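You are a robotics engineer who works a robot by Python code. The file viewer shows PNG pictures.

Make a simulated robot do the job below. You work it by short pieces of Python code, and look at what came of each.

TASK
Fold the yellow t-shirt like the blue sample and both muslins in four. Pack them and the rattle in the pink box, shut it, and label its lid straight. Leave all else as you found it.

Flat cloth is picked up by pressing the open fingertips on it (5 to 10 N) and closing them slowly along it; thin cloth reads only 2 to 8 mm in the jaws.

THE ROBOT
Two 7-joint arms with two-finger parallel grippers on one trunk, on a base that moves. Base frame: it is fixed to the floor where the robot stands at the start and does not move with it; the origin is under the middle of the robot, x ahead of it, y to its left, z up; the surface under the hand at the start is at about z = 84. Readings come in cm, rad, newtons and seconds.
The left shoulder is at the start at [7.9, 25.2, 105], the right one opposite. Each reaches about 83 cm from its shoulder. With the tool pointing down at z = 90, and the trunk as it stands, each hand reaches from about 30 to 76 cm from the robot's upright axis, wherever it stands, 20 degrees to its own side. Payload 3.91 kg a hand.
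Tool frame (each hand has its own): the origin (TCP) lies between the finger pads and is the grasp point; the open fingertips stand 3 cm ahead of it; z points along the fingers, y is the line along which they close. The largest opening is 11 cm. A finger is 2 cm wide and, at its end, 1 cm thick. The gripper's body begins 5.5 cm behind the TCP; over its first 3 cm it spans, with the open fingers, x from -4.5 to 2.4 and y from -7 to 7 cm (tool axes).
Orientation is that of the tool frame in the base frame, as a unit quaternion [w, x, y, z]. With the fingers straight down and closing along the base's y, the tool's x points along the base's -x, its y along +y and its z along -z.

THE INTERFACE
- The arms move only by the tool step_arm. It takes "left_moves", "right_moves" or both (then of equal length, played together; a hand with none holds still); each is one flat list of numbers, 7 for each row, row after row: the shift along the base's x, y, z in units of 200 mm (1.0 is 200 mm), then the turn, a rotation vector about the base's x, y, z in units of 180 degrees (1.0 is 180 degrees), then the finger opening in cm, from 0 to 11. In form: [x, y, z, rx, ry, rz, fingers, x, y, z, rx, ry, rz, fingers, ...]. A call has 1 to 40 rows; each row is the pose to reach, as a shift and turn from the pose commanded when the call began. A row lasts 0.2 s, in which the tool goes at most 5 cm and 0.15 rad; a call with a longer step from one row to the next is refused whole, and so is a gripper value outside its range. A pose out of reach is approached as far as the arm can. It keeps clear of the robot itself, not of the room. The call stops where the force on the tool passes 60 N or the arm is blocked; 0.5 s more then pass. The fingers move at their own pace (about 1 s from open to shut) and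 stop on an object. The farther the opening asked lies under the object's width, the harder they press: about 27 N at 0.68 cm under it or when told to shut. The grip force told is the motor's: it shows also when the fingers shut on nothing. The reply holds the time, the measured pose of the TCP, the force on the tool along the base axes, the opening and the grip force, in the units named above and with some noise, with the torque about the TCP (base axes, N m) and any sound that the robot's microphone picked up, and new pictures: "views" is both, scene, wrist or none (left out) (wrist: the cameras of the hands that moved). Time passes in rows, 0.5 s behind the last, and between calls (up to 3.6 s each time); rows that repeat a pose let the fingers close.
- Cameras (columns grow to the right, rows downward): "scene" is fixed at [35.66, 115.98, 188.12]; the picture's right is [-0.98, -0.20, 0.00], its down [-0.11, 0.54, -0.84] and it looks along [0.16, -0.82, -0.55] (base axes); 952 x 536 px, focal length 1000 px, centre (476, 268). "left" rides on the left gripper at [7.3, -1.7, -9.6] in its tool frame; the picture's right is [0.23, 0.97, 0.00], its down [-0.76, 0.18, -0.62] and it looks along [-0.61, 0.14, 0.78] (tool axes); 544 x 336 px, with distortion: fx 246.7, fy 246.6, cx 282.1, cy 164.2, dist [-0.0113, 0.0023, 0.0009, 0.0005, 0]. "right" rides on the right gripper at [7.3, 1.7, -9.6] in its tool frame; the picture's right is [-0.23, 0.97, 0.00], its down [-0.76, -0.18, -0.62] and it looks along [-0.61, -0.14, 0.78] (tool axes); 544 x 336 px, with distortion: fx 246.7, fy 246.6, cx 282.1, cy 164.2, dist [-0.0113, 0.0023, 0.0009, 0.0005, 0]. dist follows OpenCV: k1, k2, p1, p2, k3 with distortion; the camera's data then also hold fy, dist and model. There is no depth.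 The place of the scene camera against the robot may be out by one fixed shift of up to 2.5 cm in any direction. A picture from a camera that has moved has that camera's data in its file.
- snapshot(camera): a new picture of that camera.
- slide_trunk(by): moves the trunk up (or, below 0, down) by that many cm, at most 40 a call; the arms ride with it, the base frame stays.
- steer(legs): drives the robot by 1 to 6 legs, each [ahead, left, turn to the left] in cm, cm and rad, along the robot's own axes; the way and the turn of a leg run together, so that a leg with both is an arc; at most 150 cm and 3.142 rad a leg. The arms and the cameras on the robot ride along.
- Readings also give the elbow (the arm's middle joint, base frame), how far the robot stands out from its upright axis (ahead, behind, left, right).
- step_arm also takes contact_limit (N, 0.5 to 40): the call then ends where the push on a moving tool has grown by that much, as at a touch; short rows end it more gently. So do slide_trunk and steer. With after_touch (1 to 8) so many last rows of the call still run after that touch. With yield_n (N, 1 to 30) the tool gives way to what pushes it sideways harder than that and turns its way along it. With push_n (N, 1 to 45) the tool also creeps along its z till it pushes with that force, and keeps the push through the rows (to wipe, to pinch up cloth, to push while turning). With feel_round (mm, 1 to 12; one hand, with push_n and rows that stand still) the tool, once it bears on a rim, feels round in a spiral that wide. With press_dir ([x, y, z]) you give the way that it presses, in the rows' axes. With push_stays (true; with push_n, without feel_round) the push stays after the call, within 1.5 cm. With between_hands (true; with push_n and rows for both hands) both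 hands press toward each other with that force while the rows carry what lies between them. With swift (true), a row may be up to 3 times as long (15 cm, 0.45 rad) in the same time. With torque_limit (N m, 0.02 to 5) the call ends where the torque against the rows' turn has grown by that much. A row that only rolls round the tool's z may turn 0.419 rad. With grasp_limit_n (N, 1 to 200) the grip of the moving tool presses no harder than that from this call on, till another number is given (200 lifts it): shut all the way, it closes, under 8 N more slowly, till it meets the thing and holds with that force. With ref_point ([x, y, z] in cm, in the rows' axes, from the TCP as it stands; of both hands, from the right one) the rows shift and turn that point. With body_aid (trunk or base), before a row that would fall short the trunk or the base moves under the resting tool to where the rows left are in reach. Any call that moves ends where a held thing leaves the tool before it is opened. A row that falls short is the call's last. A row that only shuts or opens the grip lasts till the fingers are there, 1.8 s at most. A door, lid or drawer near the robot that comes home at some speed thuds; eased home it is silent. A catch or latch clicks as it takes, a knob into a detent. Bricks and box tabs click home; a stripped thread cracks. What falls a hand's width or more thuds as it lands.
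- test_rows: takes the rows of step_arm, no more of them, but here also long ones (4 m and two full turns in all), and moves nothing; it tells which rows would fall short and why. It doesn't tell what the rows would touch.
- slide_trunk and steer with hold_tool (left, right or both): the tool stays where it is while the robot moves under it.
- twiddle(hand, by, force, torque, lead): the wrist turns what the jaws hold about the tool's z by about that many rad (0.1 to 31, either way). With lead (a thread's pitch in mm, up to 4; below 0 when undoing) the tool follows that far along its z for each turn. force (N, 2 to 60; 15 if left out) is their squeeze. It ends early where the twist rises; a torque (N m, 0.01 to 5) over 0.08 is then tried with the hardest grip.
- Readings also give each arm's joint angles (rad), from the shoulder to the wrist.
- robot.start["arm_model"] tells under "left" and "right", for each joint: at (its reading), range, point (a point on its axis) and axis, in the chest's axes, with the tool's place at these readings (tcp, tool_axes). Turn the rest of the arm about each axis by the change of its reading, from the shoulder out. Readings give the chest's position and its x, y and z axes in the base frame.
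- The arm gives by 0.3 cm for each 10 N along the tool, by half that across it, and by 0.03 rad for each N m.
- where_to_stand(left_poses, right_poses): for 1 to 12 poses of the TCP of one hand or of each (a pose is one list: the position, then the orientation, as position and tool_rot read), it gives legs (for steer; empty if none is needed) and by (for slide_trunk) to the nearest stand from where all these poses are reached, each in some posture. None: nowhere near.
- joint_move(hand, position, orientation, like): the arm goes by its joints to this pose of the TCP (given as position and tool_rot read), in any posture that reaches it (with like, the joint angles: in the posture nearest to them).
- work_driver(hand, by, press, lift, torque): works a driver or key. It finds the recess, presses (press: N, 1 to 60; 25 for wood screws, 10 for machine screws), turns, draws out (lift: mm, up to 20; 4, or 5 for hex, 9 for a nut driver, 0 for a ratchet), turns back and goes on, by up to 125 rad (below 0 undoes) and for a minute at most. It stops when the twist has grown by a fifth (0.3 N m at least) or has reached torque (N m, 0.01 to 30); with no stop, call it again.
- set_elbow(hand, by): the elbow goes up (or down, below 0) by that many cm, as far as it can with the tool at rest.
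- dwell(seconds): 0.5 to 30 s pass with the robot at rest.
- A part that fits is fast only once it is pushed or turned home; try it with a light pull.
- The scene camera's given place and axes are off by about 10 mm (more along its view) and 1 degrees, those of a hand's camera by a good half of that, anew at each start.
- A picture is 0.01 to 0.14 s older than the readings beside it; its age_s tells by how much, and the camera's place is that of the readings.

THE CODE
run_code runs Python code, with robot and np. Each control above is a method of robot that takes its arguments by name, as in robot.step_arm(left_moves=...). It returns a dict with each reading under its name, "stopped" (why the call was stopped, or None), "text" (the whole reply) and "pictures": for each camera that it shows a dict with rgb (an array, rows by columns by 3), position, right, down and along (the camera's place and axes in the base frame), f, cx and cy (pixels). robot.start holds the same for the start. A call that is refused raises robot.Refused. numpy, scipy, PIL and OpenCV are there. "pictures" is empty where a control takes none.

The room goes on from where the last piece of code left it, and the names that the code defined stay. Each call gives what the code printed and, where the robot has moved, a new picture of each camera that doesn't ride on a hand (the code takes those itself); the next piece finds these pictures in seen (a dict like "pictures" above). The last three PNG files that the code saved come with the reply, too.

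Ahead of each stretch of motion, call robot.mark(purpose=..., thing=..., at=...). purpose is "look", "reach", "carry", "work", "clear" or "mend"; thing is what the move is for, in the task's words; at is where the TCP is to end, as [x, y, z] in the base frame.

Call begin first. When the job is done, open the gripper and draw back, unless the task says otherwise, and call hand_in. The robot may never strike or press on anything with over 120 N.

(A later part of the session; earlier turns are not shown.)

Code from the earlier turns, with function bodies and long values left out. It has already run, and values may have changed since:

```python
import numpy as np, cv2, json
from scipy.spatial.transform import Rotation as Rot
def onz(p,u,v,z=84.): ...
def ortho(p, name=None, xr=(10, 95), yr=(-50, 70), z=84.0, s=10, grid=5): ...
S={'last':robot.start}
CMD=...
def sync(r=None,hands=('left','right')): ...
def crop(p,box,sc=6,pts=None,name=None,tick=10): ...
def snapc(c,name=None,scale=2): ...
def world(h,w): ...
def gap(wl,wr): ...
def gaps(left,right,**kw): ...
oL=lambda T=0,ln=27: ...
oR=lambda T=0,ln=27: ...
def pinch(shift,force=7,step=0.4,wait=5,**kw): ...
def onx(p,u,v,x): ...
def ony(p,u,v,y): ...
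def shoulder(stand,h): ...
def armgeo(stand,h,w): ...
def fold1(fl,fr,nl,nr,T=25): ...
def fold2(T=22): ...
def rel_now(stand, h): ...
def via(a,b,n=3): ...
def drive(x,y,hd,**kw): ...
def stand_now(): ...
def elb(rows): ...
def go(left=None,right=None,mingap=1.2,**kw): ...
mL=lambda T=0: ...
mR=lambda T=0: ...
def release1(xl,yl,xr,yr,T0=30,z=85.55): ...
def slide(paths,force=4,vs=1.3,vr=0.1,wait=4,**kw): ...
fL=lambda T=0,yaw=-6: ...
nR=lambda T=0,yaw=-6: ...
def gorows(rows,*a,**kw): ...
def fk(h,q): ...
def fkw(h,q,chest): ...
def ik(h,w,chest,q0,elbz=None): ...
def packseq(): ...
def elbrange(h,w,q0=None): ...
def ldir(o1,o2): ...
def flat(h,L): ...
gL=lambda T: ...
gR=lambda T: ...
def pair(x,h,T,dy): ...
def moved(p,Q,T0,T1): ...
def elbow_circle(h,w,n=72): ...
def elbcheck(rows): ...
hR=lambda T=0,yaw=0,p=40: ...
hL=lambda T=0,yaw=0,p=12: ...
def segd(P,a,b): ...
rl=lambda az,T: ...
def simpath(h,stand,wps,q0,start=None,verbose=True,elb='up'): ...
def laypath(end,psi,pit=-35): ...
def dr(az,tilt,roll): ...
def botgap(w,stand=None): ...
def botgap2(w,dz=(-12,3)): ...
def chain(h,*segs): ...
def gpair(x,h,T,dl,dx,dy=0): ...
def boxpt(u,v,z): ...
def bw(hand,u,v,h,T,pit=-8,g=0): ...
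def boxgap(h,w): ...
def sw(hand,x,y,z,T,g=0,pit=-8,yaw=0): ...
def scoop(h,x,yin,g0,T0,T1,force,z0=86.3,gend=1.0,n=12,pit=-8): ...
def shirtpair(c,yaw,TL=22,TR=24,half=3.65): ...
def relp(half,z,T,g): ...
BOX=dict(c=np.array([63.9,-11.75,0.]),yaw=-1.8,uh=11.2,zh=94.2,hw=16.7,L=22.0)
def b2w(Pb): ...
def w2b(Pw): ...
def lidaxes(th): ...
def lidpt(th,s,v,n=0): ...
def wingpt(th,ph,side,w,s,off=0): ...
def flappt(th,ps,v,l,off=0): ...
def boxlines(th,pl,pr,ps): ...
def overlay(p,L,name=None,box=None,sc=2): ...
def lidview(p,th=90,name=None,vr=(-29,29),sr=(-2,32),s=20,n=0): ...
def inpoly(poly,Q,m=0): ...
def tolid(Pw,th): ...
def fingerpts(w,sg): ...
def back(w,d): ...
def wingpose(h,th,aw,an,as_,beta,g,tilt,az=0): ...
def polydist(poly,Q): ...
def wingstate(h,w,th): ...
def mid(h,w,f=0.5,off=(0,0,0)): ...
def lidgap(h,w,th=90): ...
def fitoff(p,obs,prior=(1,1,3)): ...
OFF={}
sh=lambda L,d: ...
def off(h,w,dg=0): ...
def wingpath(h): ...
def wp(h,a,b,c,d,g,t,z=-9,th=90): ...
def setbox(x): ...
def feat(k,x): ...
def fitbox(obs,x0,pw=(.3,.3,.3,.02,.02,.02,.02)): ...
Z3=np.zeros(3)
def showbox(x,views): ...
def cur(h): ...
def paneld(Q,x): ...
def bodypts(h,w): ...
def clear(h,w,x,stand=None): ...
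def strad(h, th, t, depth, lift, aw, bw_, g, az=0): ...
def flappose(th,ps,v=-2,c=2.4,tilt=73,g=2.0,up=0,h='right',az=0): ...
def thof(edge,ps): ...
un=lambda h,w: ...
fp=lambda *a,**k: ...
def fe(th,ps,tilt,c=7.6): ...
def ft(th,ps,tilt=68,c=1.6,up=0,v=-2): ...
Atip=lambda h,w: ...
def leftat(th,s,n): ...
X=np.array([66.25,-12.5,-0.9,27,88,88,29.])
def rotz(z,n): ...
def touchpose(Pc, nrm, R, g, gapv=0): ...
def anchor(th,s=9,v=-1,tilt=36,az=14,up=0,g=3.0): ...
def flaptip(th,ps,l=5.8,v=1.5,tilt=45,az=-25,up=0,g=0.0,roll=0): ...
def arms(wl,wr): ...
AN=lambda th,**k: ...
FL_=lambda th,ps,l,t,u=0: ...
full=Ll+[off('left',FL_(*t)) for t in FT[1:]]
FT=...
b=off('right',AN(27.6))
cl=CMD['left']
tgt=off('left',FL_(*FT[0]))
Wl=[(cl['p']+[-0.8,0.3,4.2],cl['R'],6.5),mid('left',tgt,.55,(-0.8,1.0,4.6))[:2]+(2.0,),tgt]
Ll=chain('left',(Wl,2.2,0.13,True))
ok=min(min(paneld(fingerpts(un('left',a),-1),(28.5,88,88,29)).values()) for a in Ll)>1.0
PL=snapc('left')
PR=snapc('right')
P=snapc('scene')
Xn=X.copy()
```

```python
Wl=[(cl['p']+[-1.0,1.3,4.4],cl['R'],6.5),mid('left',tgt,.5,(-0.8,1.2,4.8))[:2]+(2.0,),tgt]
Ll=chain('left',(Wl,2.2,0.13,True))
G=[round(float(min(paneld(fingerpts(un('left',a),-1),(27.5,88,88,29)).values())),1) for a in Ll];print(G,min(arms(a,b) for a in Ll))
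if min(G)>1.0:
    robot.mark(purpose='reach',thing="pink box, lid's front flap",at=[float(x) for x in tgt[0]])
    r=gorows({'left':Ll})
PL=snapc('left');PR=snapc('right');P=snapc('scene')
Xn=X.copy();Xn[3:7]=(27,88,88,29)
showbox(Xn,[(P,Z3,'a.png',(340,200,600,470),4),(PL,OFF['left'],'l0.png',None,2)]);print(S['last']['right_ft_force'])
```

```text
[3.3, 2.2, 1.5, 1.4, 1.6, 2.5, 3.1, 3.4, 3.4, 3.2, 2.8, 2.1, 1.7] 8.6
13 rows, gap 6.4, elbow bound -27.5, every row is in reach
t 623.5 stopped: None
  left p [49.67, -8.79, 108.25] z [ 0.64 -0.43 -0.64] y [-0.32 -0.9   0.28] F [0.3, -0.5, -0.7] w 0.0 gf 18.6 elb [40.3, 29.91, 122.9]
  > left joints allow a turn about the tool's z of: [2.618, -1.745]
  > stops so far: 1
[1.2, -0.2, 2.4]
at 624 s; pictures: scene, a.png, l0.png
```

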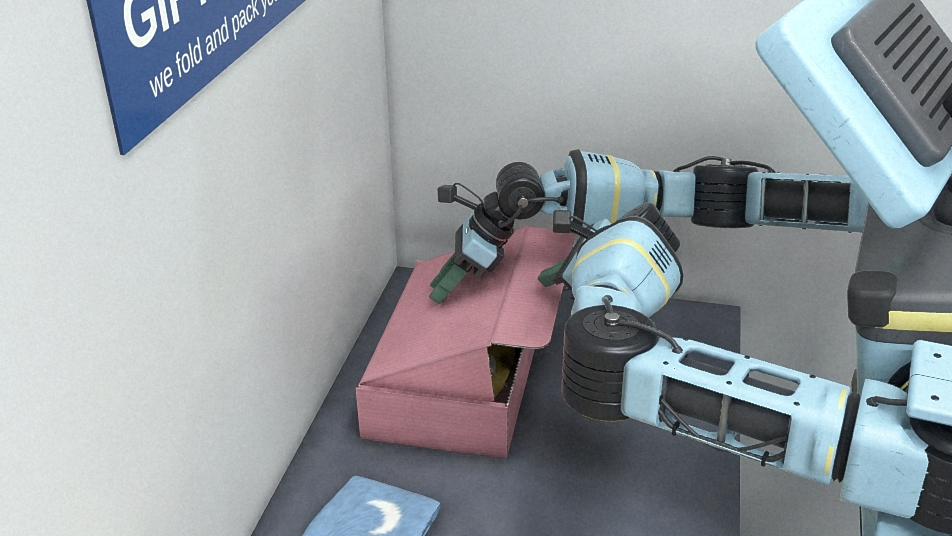

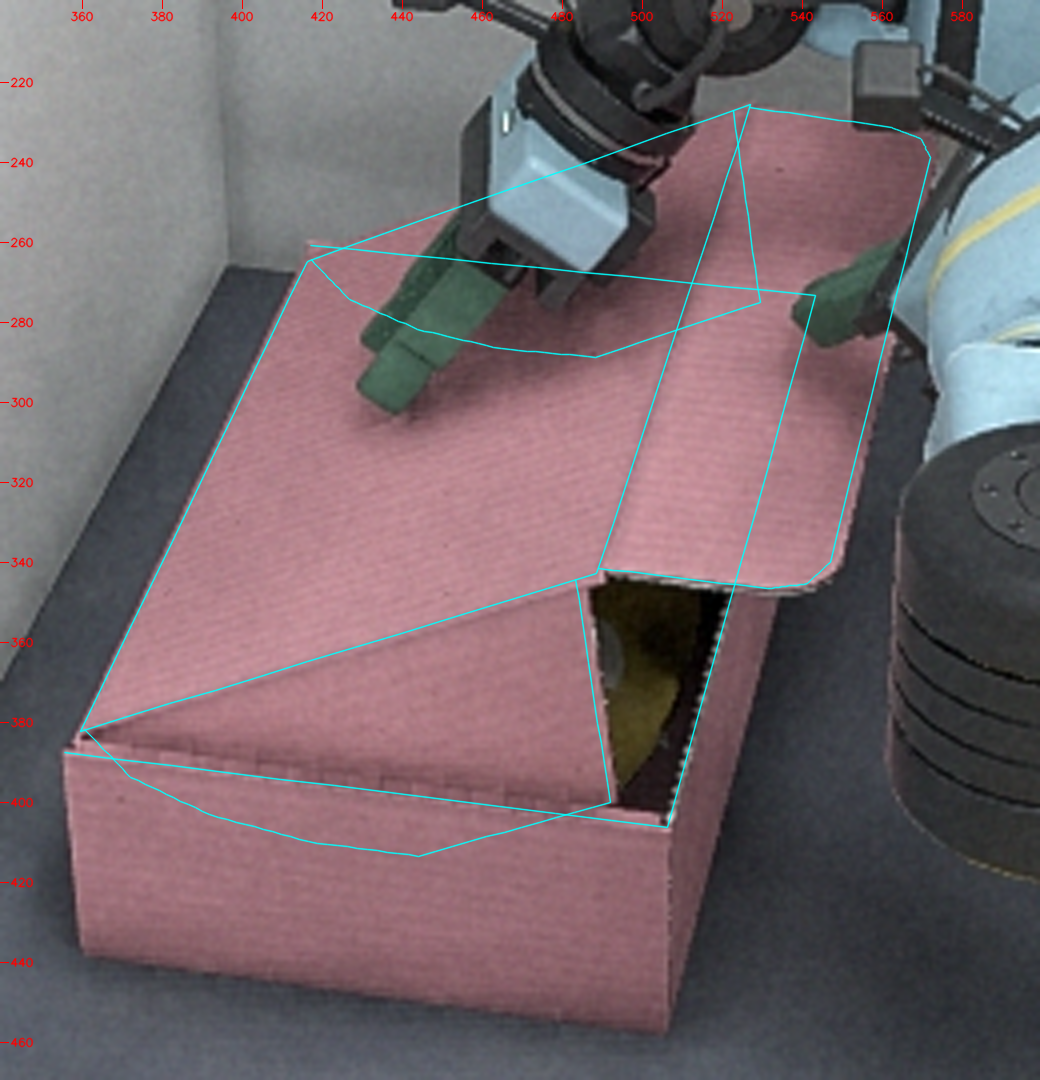

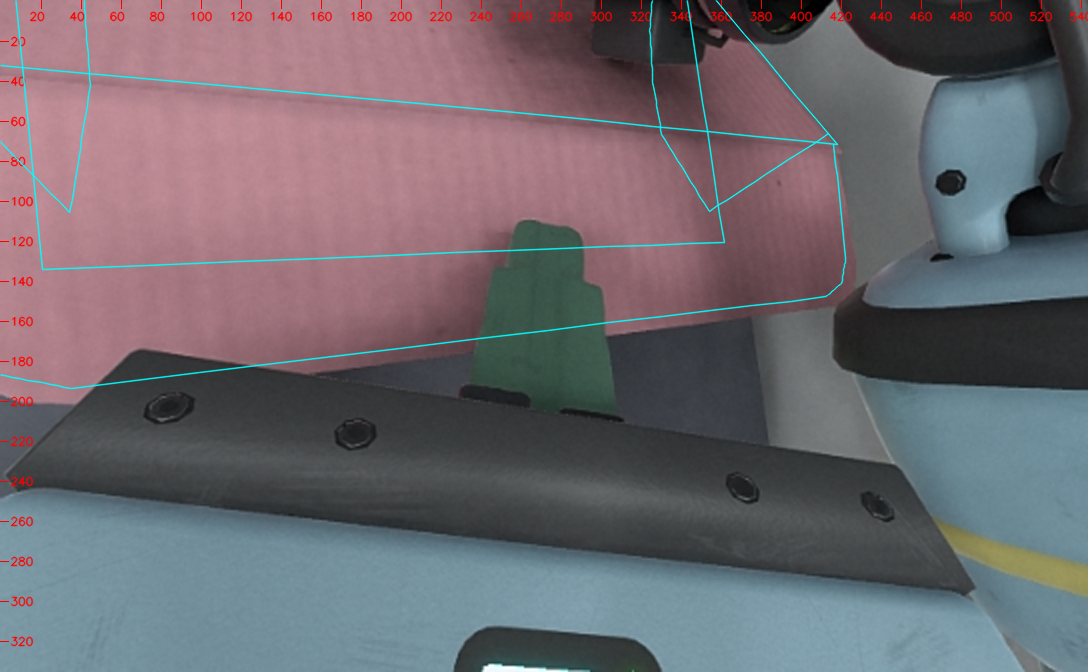

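```python
FLAP=[(16.4,0),(16.2,6.2),(15.6,7.55),(14.2,8.15),(-14.2,8.15),(-15.6,7.55),(-16.2,6.2),(-16.4,0)]
FT=[(27,32,6.2,50),(27.2,46,6.1,49),(27.5,60,6.0,48),(27.7,75,6.0,47),(27.7,90,5.9,47),(27.7,104,5.8,47)]
W=[off('left',FL_(*t)) for t in FT]
robot.mark(purpose='work',thing="pink box, lid's front flap",at=[float(x) for x in W[-1][0]])
r=go(left=W,vs=0.8,vr=0.08,contact_limit=12)
PL=snapc('left');PR=snapc('right');P=snapc('scene')
Xn=X.copy();Xn[3:7]=(27,88,88,104)
showbox(Xn,[(P,Z3,'a.png',(340,200,600,470),4),(PL,OFF['left'],'l0.png',None,2)]);print(S['last']['right_ft_force'])
```

```text
13 rows, gap 6.8, elbow bound -27.5, every row is in reach
t 627.9 stopped: None
  left p [53.11, -8.87, 100.69] z [ 0.61 -0.4  -0.68] y [-0.31 -0.91  0.27] F [-1.2, -0.8, 0.4] w 0.0 gf 18.9 elb [39.6, 29.08, 119.21]
  > left joints allow a turn about the tool's z of: [2.443, -1.745]
  > stops so far: 1
[-0.3, 0.1, 0.2]
at 628 s; pictures: scene, a.png, l0.png
```

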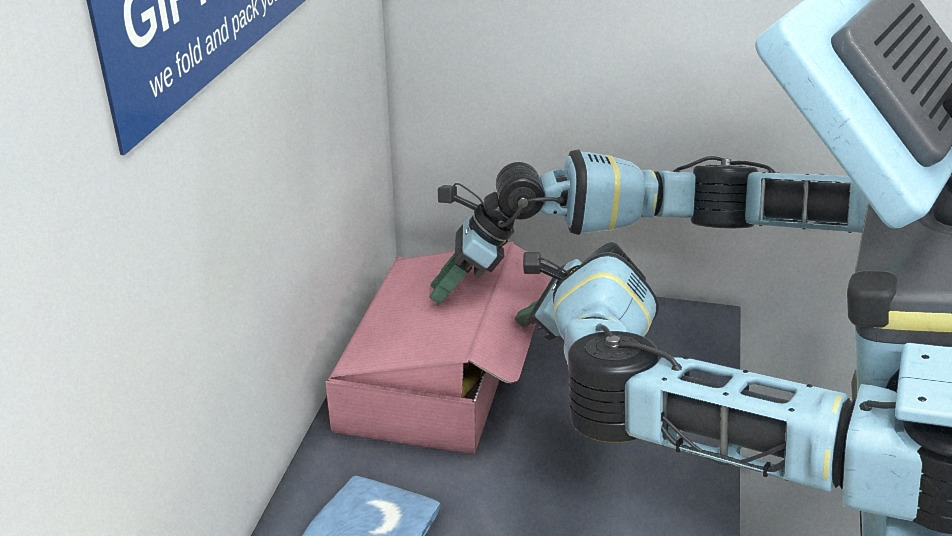

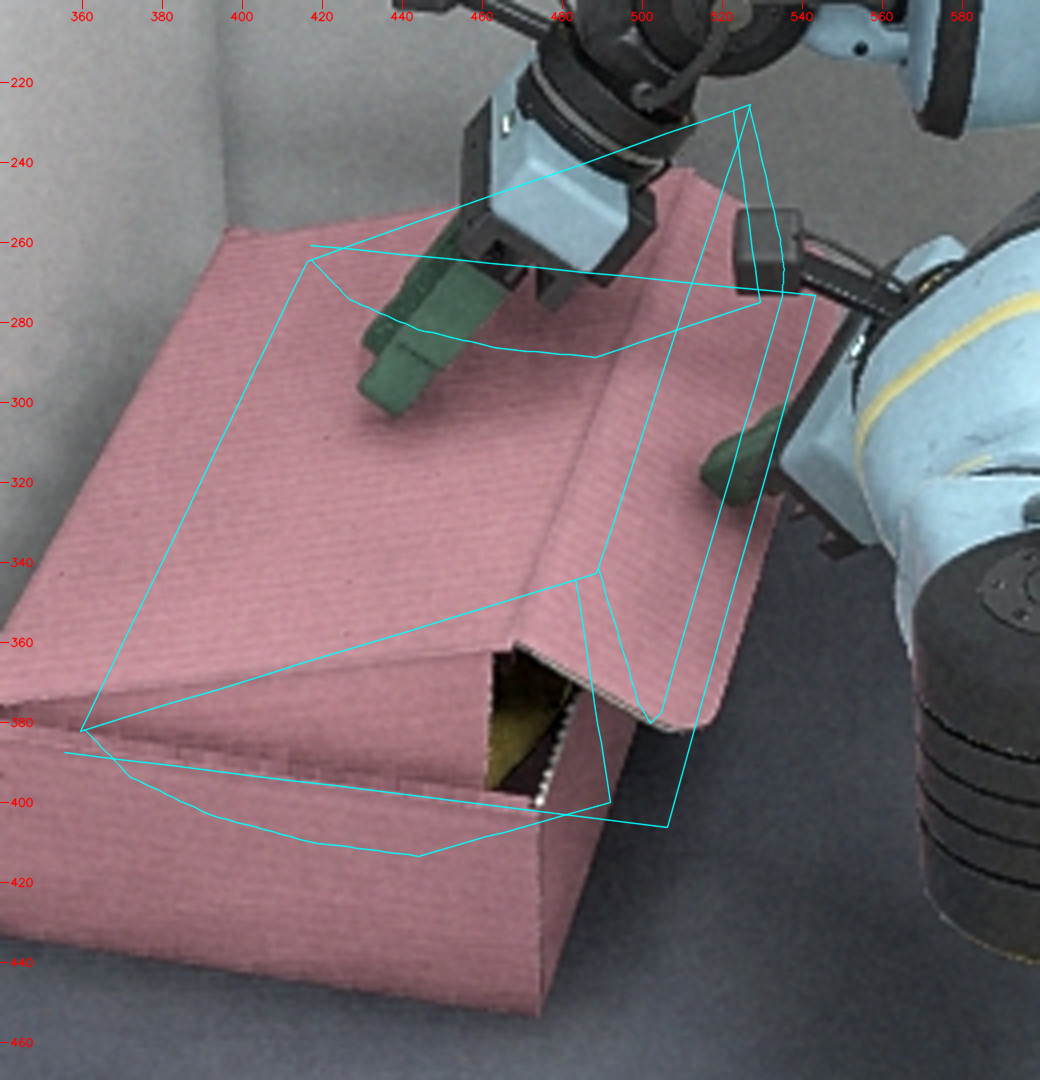

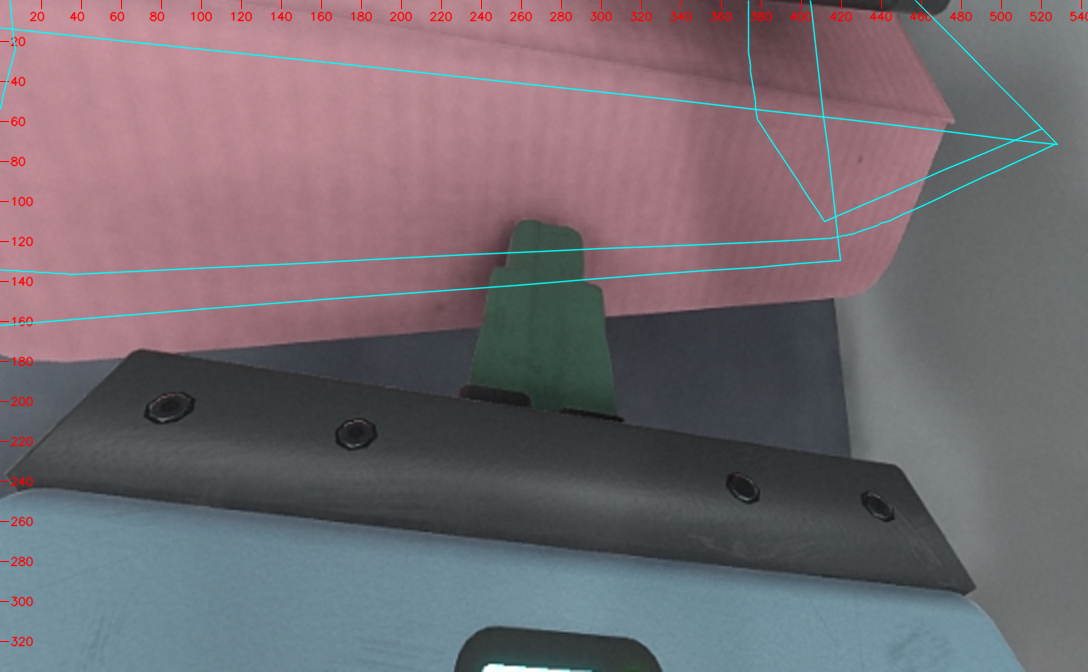

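```python
X=fitbox([(P,Z3,1,[(('b',-11.3,18,94.2),(474,402)),(('b',11.4,18,94.2),(326,381)),(('l',22.15,16.7),(467,362)),(('b',11.4,-18,94.2),(396,257)),(('l',22.15,-16.7),(511,242)),(('f',14.2,8.15),(517.5,380))])],[70.6,-12.8,-0.9,15,88,88,47])
showbox(X,[(P,Z3,'a.png',(280,200,600,480),3),(PR,OFF['right'],'r0.png',None,2)])
print([np.round(onz(P,u,v,84.25),1) for u,v in((252,535),(300,446),(325,400))])
ortho(P,'b.png',(60,95),(-45,40),z=84.25,s=12,grid=5);
```

```text
[ 70.7 -12.9  -1.9  16.4  88.   88.   48.2] [[-0.0, -0.3], [0.1, 0.5], [-0.2, -1.0], [-0.5, 0.1], [0.7, 1.0], [-0.1, -0.1]]
[array([87.1, 26.8, 84.2]), array([86.6,  8.6, 84.2]), array([86.2, -2.4, 84.3])]
at 628 s; pictures: a.png, r0.png, b.png
```

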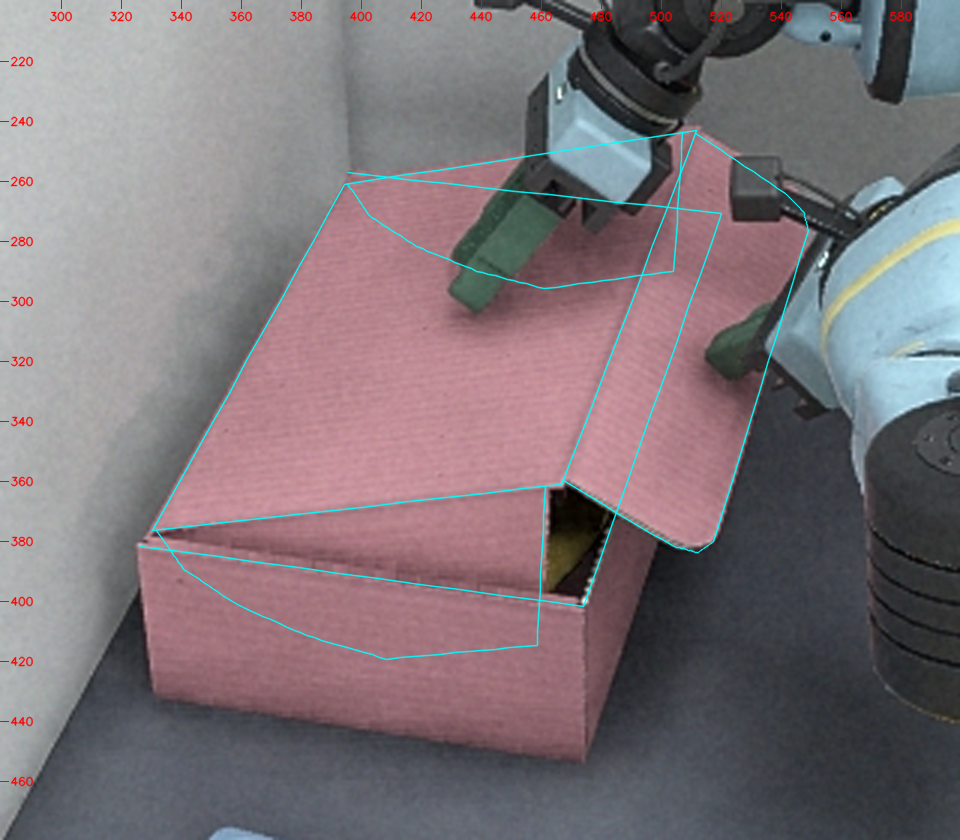

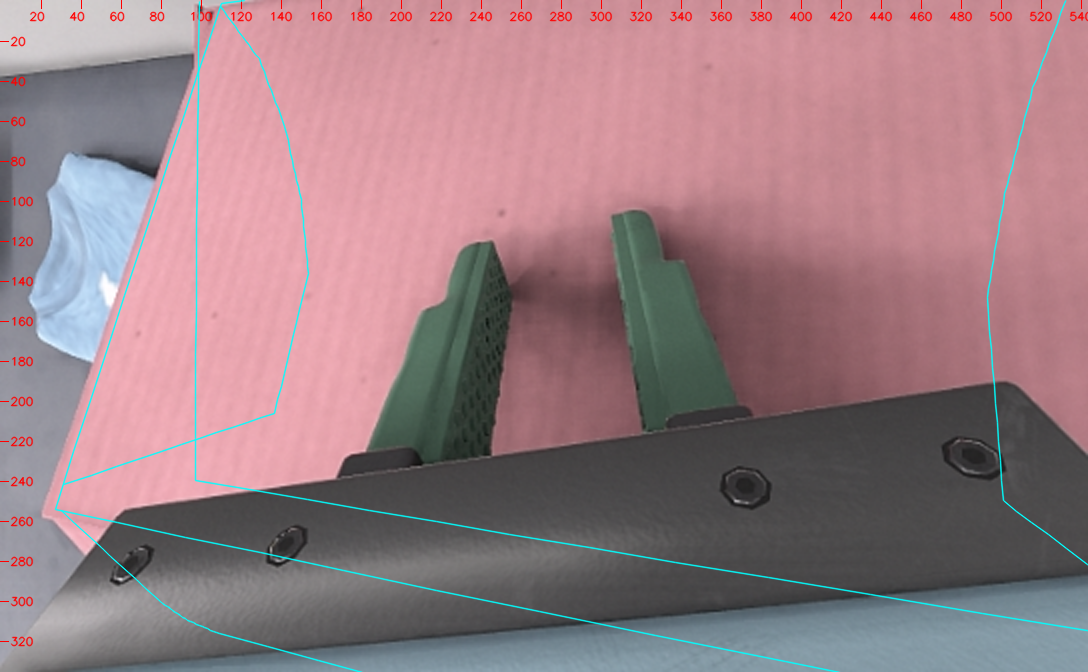

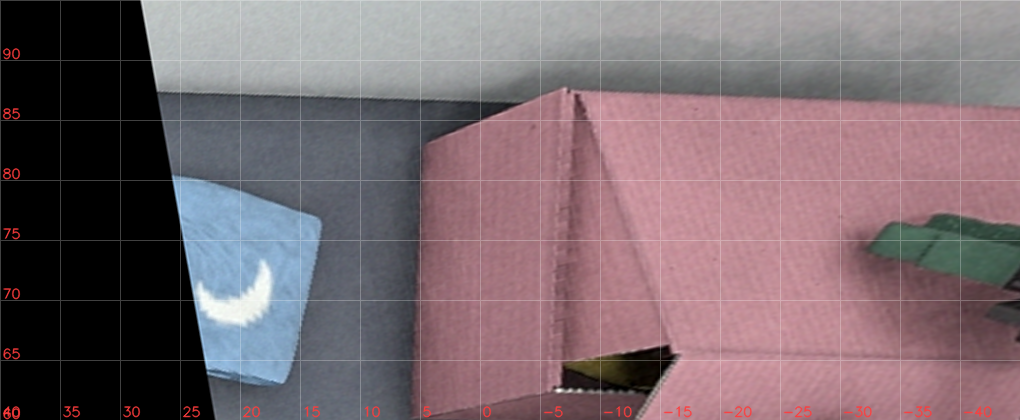

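```python
sync();cl=CMD['left'];cr=CMD['right'];dx=Rot.from_euler('z',-1.8,degrees=True).apply([1,0,0])
robot.mark(purpose='mend',thing="pink box, backed against the wall for tucking the flap",at=[float(x) for x in cl['p']+4.6*dx])
n=10;f=np.arange(1,n+1)/n
rows={'left':[(cl['p']+4.6*dx*u,cl['R'],0.0) for u in f],'right':[(cr['p']+np.array([0.3*u,0,5.0*min(1,1.3*u)]),cr['R'],cr['g']) for u in f]}
print(min(arms(a,b) for a,b in zip(rows['left'],rows['right'])))
r=gorows(rows,contact_limit=6)
PL=snapc('left');PR=snapc('right');P=snapc('scene')
Xn=X.copy();Xn[0]+=4.6;Xn[1]-=0.14
showbox(Xn,[(P,Z3,'a.png',(260,200,580,480),3),(PR,OFF['right'],'r0.png',None,2)])
```

```text
11.6
10 rows, gap 5.6, elbow bound -27.7, every row is in reach
t 630.6 stopped: None
  left p [57.6, -9.06, 100.75] z [ 0.61 -0.41 -0.68] y [-0.31 -0.91  0.27] F [-2.7, -1.3, 0.0] w 0.0 gf 18.1 elb [39.3, 28.3, 119.0]
  right p [68.5, -14.39, 106.18] z [ 0.58  0.2  -0.79] y [ 0.19 -0.97 -0.11] F [-0.2, -0.1, 0.0] w 3.15 gf 0.0 elb [27.3, -23.5, 117.8]
  > left joints allow a turn about the tool's z of: [2.967, -1.92]
  > right joints allow a turn about the tool's z of: [2.967, -3.142]
  > stops so far: 1
at 631 s; pictures: scene, a.png, r0.png
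```

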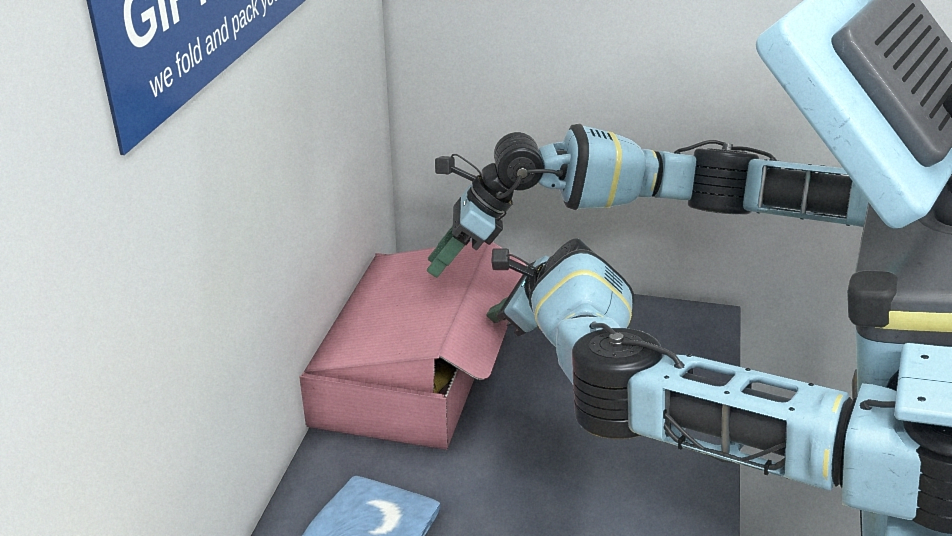

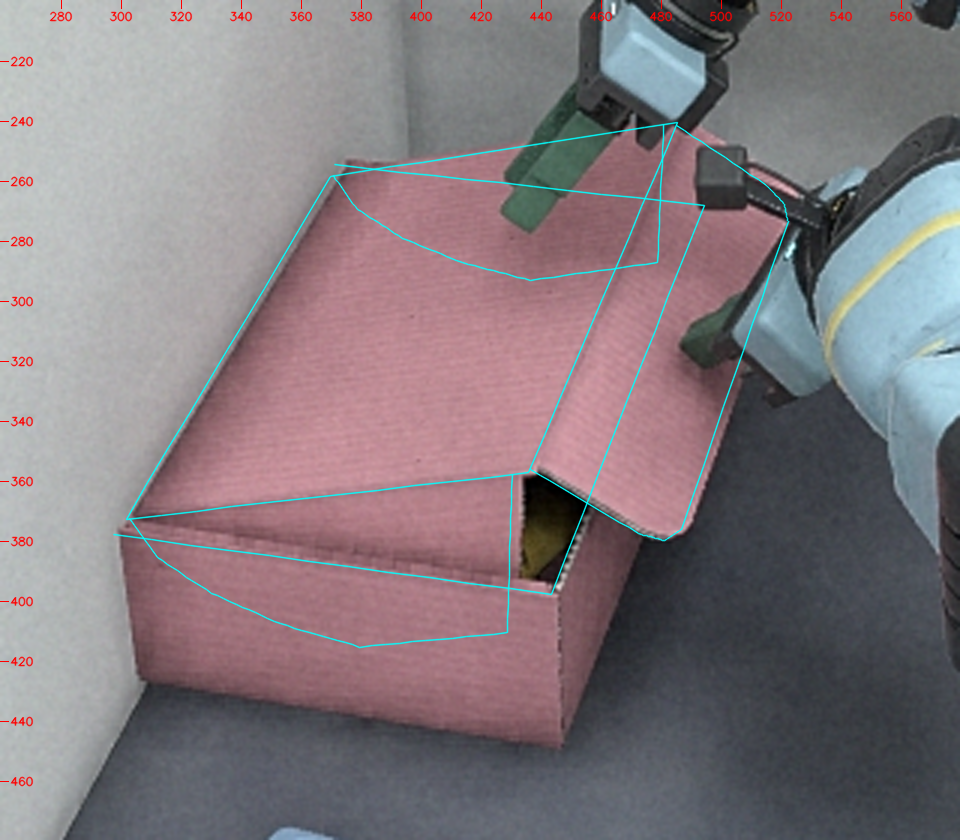

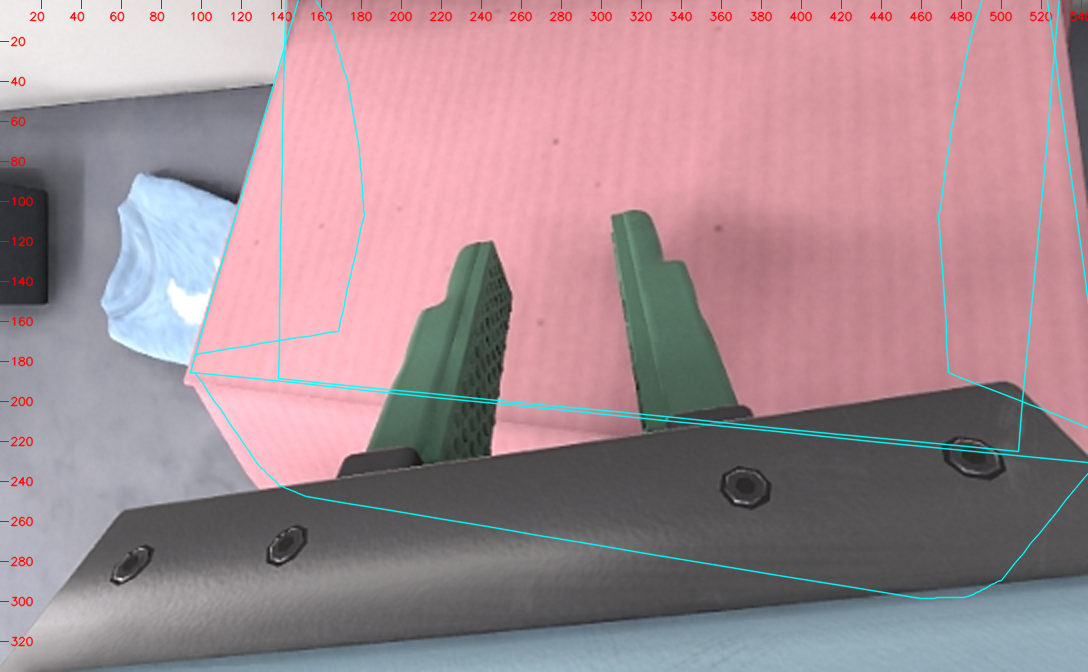

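```python
X=fitbox([(P,Z3,1,[(('b',-11.3,18,94.2),(445.7,397.5)),(('b',11.4,18,94.2),(299.5,376.5)),(('l',22.15,16.7),(437.5,358.5)),(('b',11.4,-18,94.2),(375,253.5)),(('f',14.2,8.15),(489,376.5))]),(PR,OFF['right'],.4,[(('l',22.15,16.7),(93,190))])],[74.8,-13.2,-2.5,16,88,88,48])
showbox(X,[(P,Z3,'a.png',(260,200,580,480),3),(PL,OFF['left'],'l0.png',None,2)])
crop(P,(285,360,345,445),10,name='b.png')
w=cur('left');s,v,n=tolid(np.array([w[0]+w[1].apply([0,0,3])]),X[3]);p=np.radians(X[6]);print(v,(s-22.15)*np.cos(p)+n*np.sin(p),(s-22.15)*np.sin(p)-n*np.cos(p),S['last']['left_ft_force'])
```

```text
[ 74.8 -13.1  -2.6  16.3  88.   88.   47.5] [[-0.6, 0.5], [0.1, 0.4], [0.3, -0.8], [0.2, 0.7], [0.1, 0.1], [0.8, -0.3]]
[2.44020651] [5.01595381] [1.55574697] [-2.7, -1.3, 0.0]
at 631 s; pictures: a.png, l0.png, b.png
```

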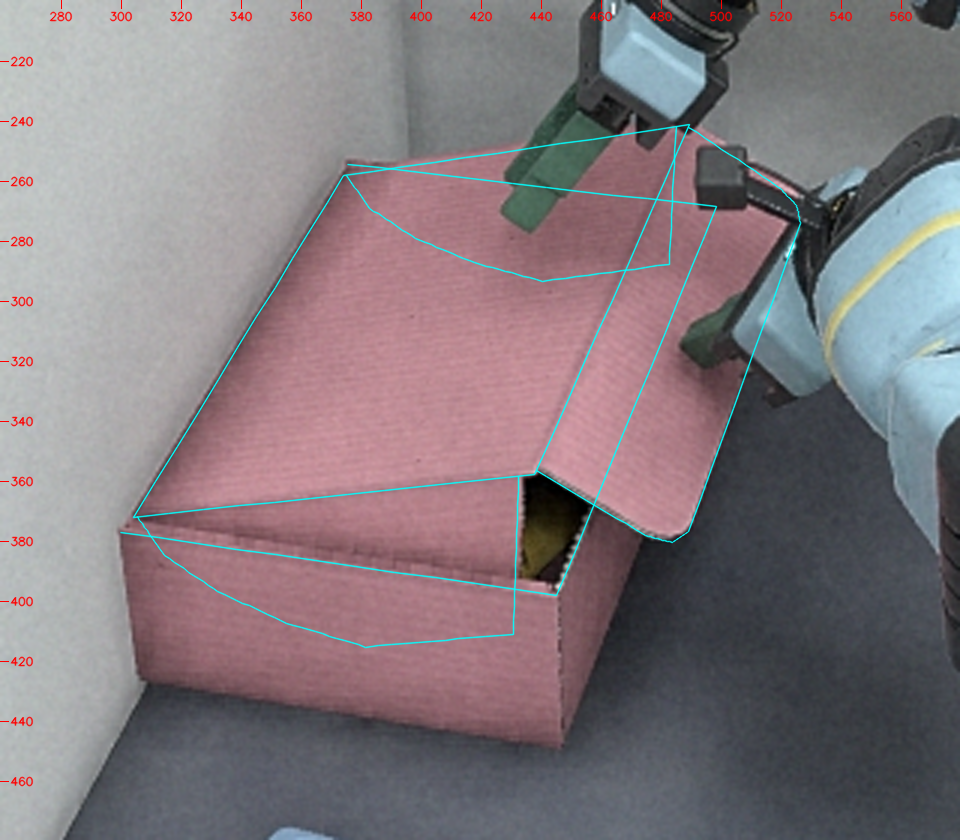

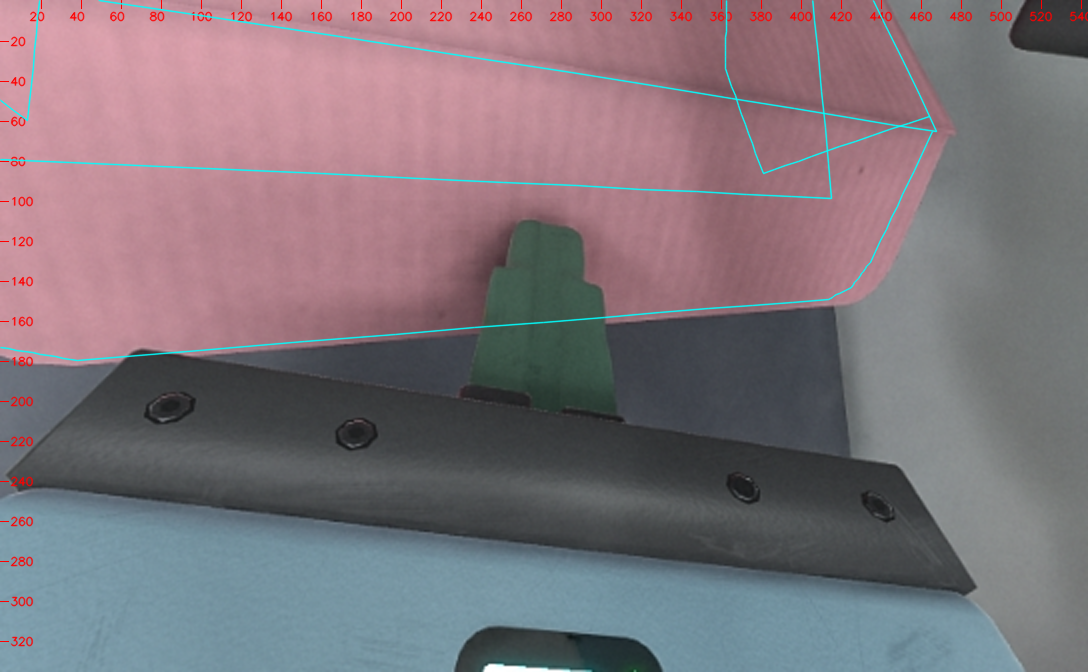

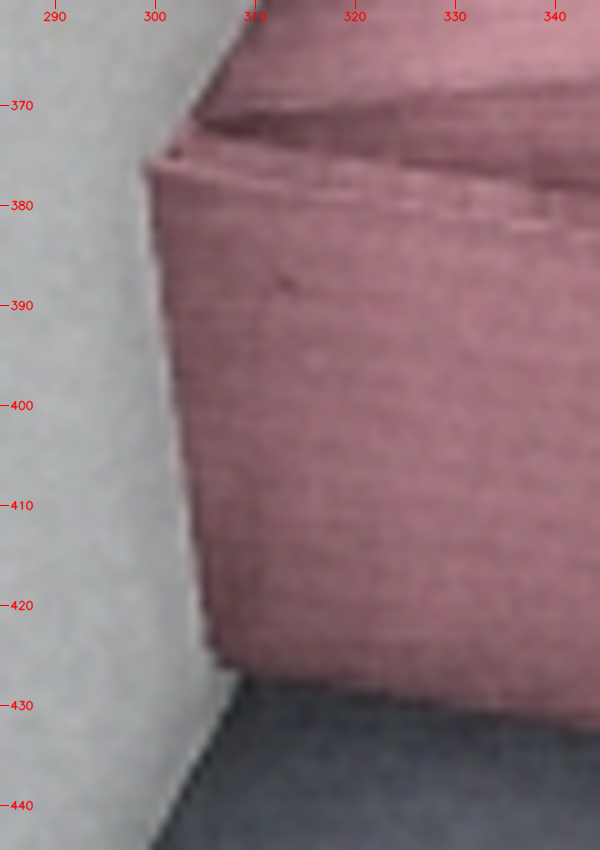

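```python
OFF['left']=np.array([-0.35,-0.3,-0.1])
FL_=lambda th,ps,l,t,u=0:flaptip(th,ps,l=l,v=3.0,tilt=t,az=-31,up=u,roll=-22)
FT=[(22,40,5.4,48,0.1),(28,35,5.8,49,0.1),(28,50,5.9,49),(28,65,5.9,48),(28,80,5.9,48)]
W=[off('left',FL_(*t)) for t in FT];b=(CMD['right']['p'],CMD['right']['R'],3)
for t,a in zip(FT,W): print(np.round(a[0],1),round(gap(a,b),1),arms(a,b),clear('left',un('left',a),(t[0],88,88,t[1])),clear('right',un('right',b),(t[0],88,88,t[1])))
robot.mark(purpose='work',thing="pink box, lid's front flap",at=[float(x) for x in off('left',FL_(27,104,5.8,48))[0]])
rows={'left':chain('left',(W[:2],1.2,0.08,True),(W[2:],0.8,0.08,True))}
gorows(rows,dry=True)
```

```text
[ 58.   -8.5 103.7] 5.2 12.2 A[flap 0.7] B[flap 0.3] body[] y5.6 x61.2 d54.6 eb7.5 A[lid 2.6] B[lid 2.5] body[] y-24.3 x72.0 d58.1 eb-27.7
[ 58.5  -8.5 106.9] 3.8 10.3 A[flap 0.6] B[flap 0.3] body[] y5.7 x61.7 d54.4 eb7.5 A[lid 0.6 flap 1.5] B[lid 0.6 flap 2.0] body[] y-24.3 x72.0 d58.1 eb-27.7
[ 58.6  -8.5 105.1] 4.5 11.4 A[flap 0.6] B[flap 0.3] body[] y5.7 x61.8 d54.7 eb7.5 A[lid 0.6 flap 1.5] B[lid 0.6 flap 2.0] body[] y-24.3 x72.0 d58.1 eb-27.7
[ 59.3  -8.6 103.5] 4.3 12.1 A[flap 0.7] B[flap 0.3] body[] y5.5 x62.5 d55.6 eb7.8 A[lid 0.6 flap 1.5] B[lid 0.6 flap 2.0] body[] y-24.3 x72.0 d58.1 eb-27.7
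[ 60.2  -8.6 102.3] 4.0 12.8 A[flap 0.7] B[flap 0.3] body[] y5.5 x63.5 d56.4 eb8.2 A[lid 0.6 flap 1.5] B[lid 0.6 flap 2.0] body[] y-24.3 x72.0 d58.1 eb-27.7
15 rows, gap 3.8, elbow bound -27.6, every row is in reach
NOT MOVED
at 631 s; pictures: scene
```

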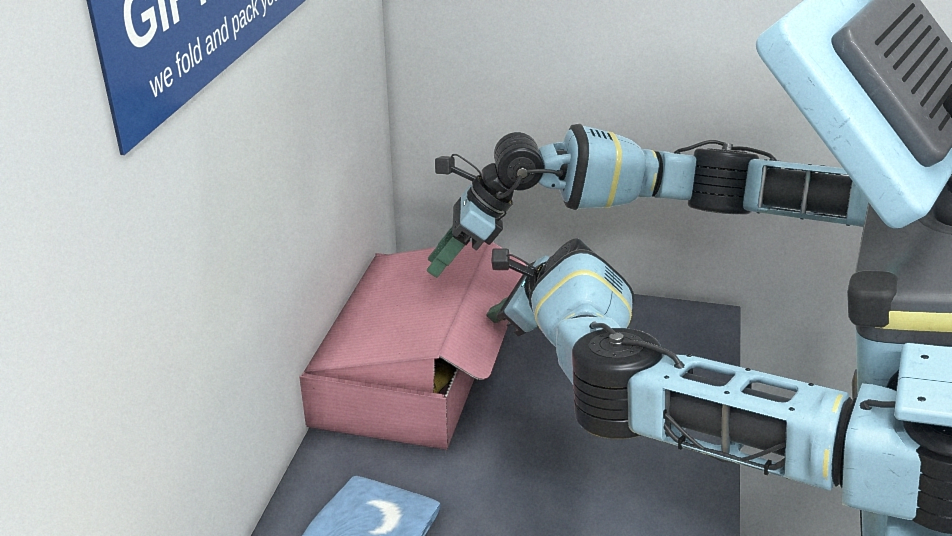

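```python
r=go(left=W[:2],vs=1.2,vr=0.08)
PL=snapc('left');P=snapc('scene')
Xn=X.copy();Xn[3]=28;Xn[6]=35
showbox(Xn,[(P,Z3,'a.png',(260,200,580,480),3),(PL,OFF['left'],'l0.png',None,2)]);print(S['last']['right_ft_force'])
```

```text
7 rows, gap 3.8, elbow bound -27.6, every row is in reach
t 632.4 stopped: None
  left p [58.59, -8.48, 106.92] z [ 0.63 -0.42 -0.66] y [-0.31 -0.91  0.29] F [0.0, -0.4, -0.3] w 0.0 gf 18.3 elb [40.1, 29.51, 122.19]
  > left joints allow a turn about the tool's z of: [3.665, -1.92]
  > stops so far: 1
[0.1, -0.2, 0.0]
at 632 s; pictures: scene, a.png, l0.png
```

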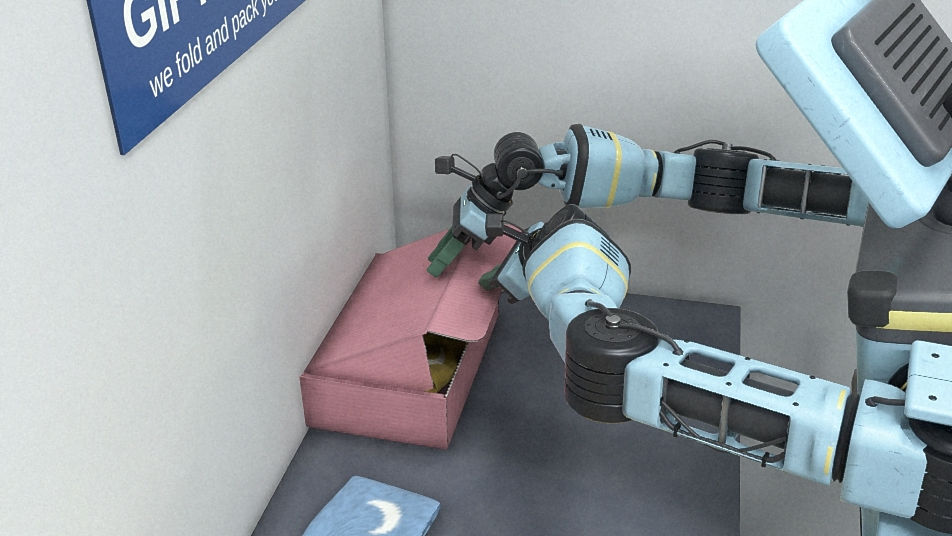

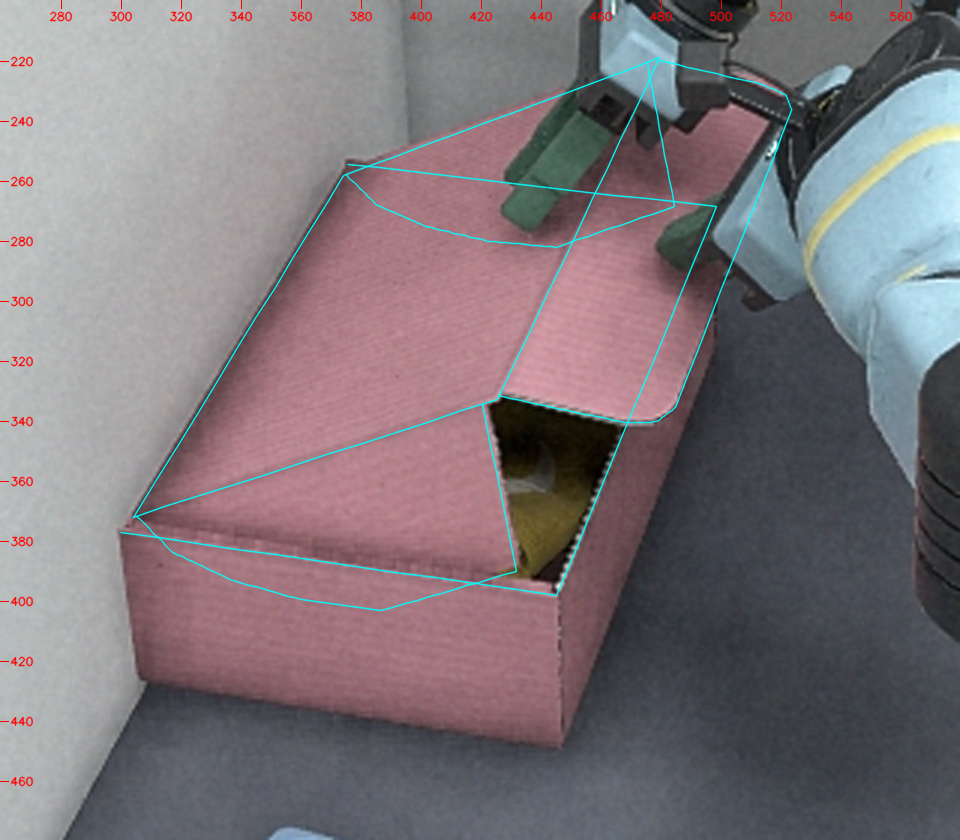

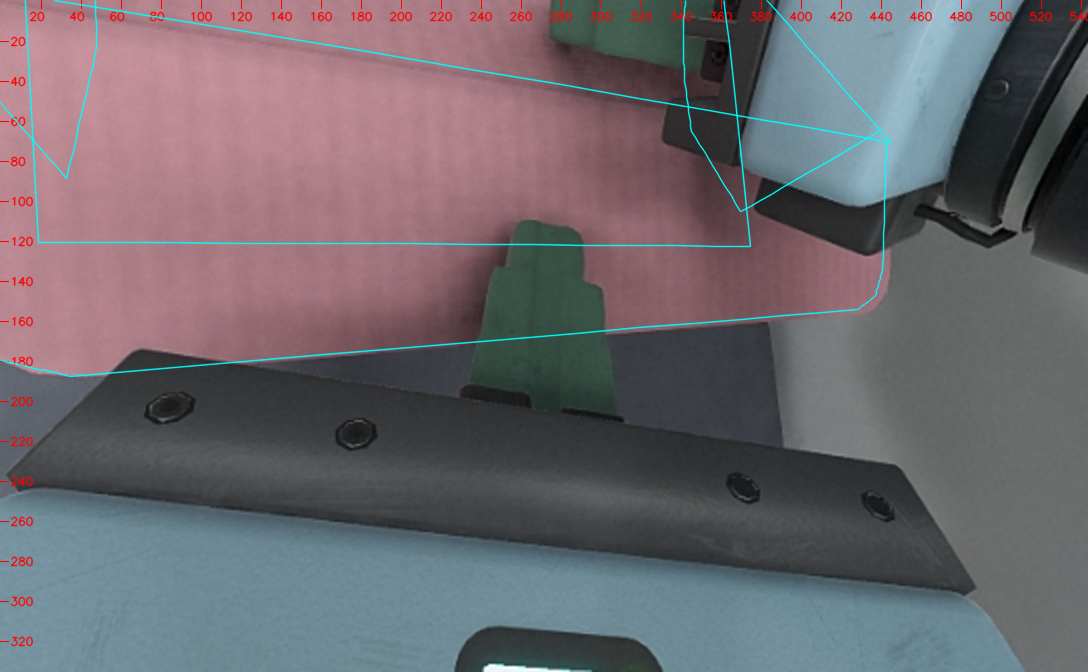

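```python
r=go(left=W[2:],vs=0.8,vr=0.08,contact_limit=12)
PL=snapc('left');P=snapc('scene')
Xn=X.copy();Xn[3]=28;Xn[6]=80
showbox(Xn,[(P,Z3,'a.png',(260,200,580,480),3),(PL,OFF['left'],'l0.png',None,2)]);print(S['last']['right_ft_force'])
```

```text
8 rows, gap 4.0, elbow bound -27.6, every row is in reach
t 635.0 stopped: None
  left p [59.89, -8.8, 102.35] z [ 0.61 -0.42 -0.67] y [-0.31 -0.91  0.28] F [-6.5, -2.6, 1.7] w 0.0 gf 19.0 elb [39.39, 28.41, 119.61]
  > left joints allow a turn about the tool's z of: [3.491, -1.92]
  > stops so far: 1
[-0.1, -0.2, 0.1]
at 635 s; pictures: scene, a.png, l0.png
```

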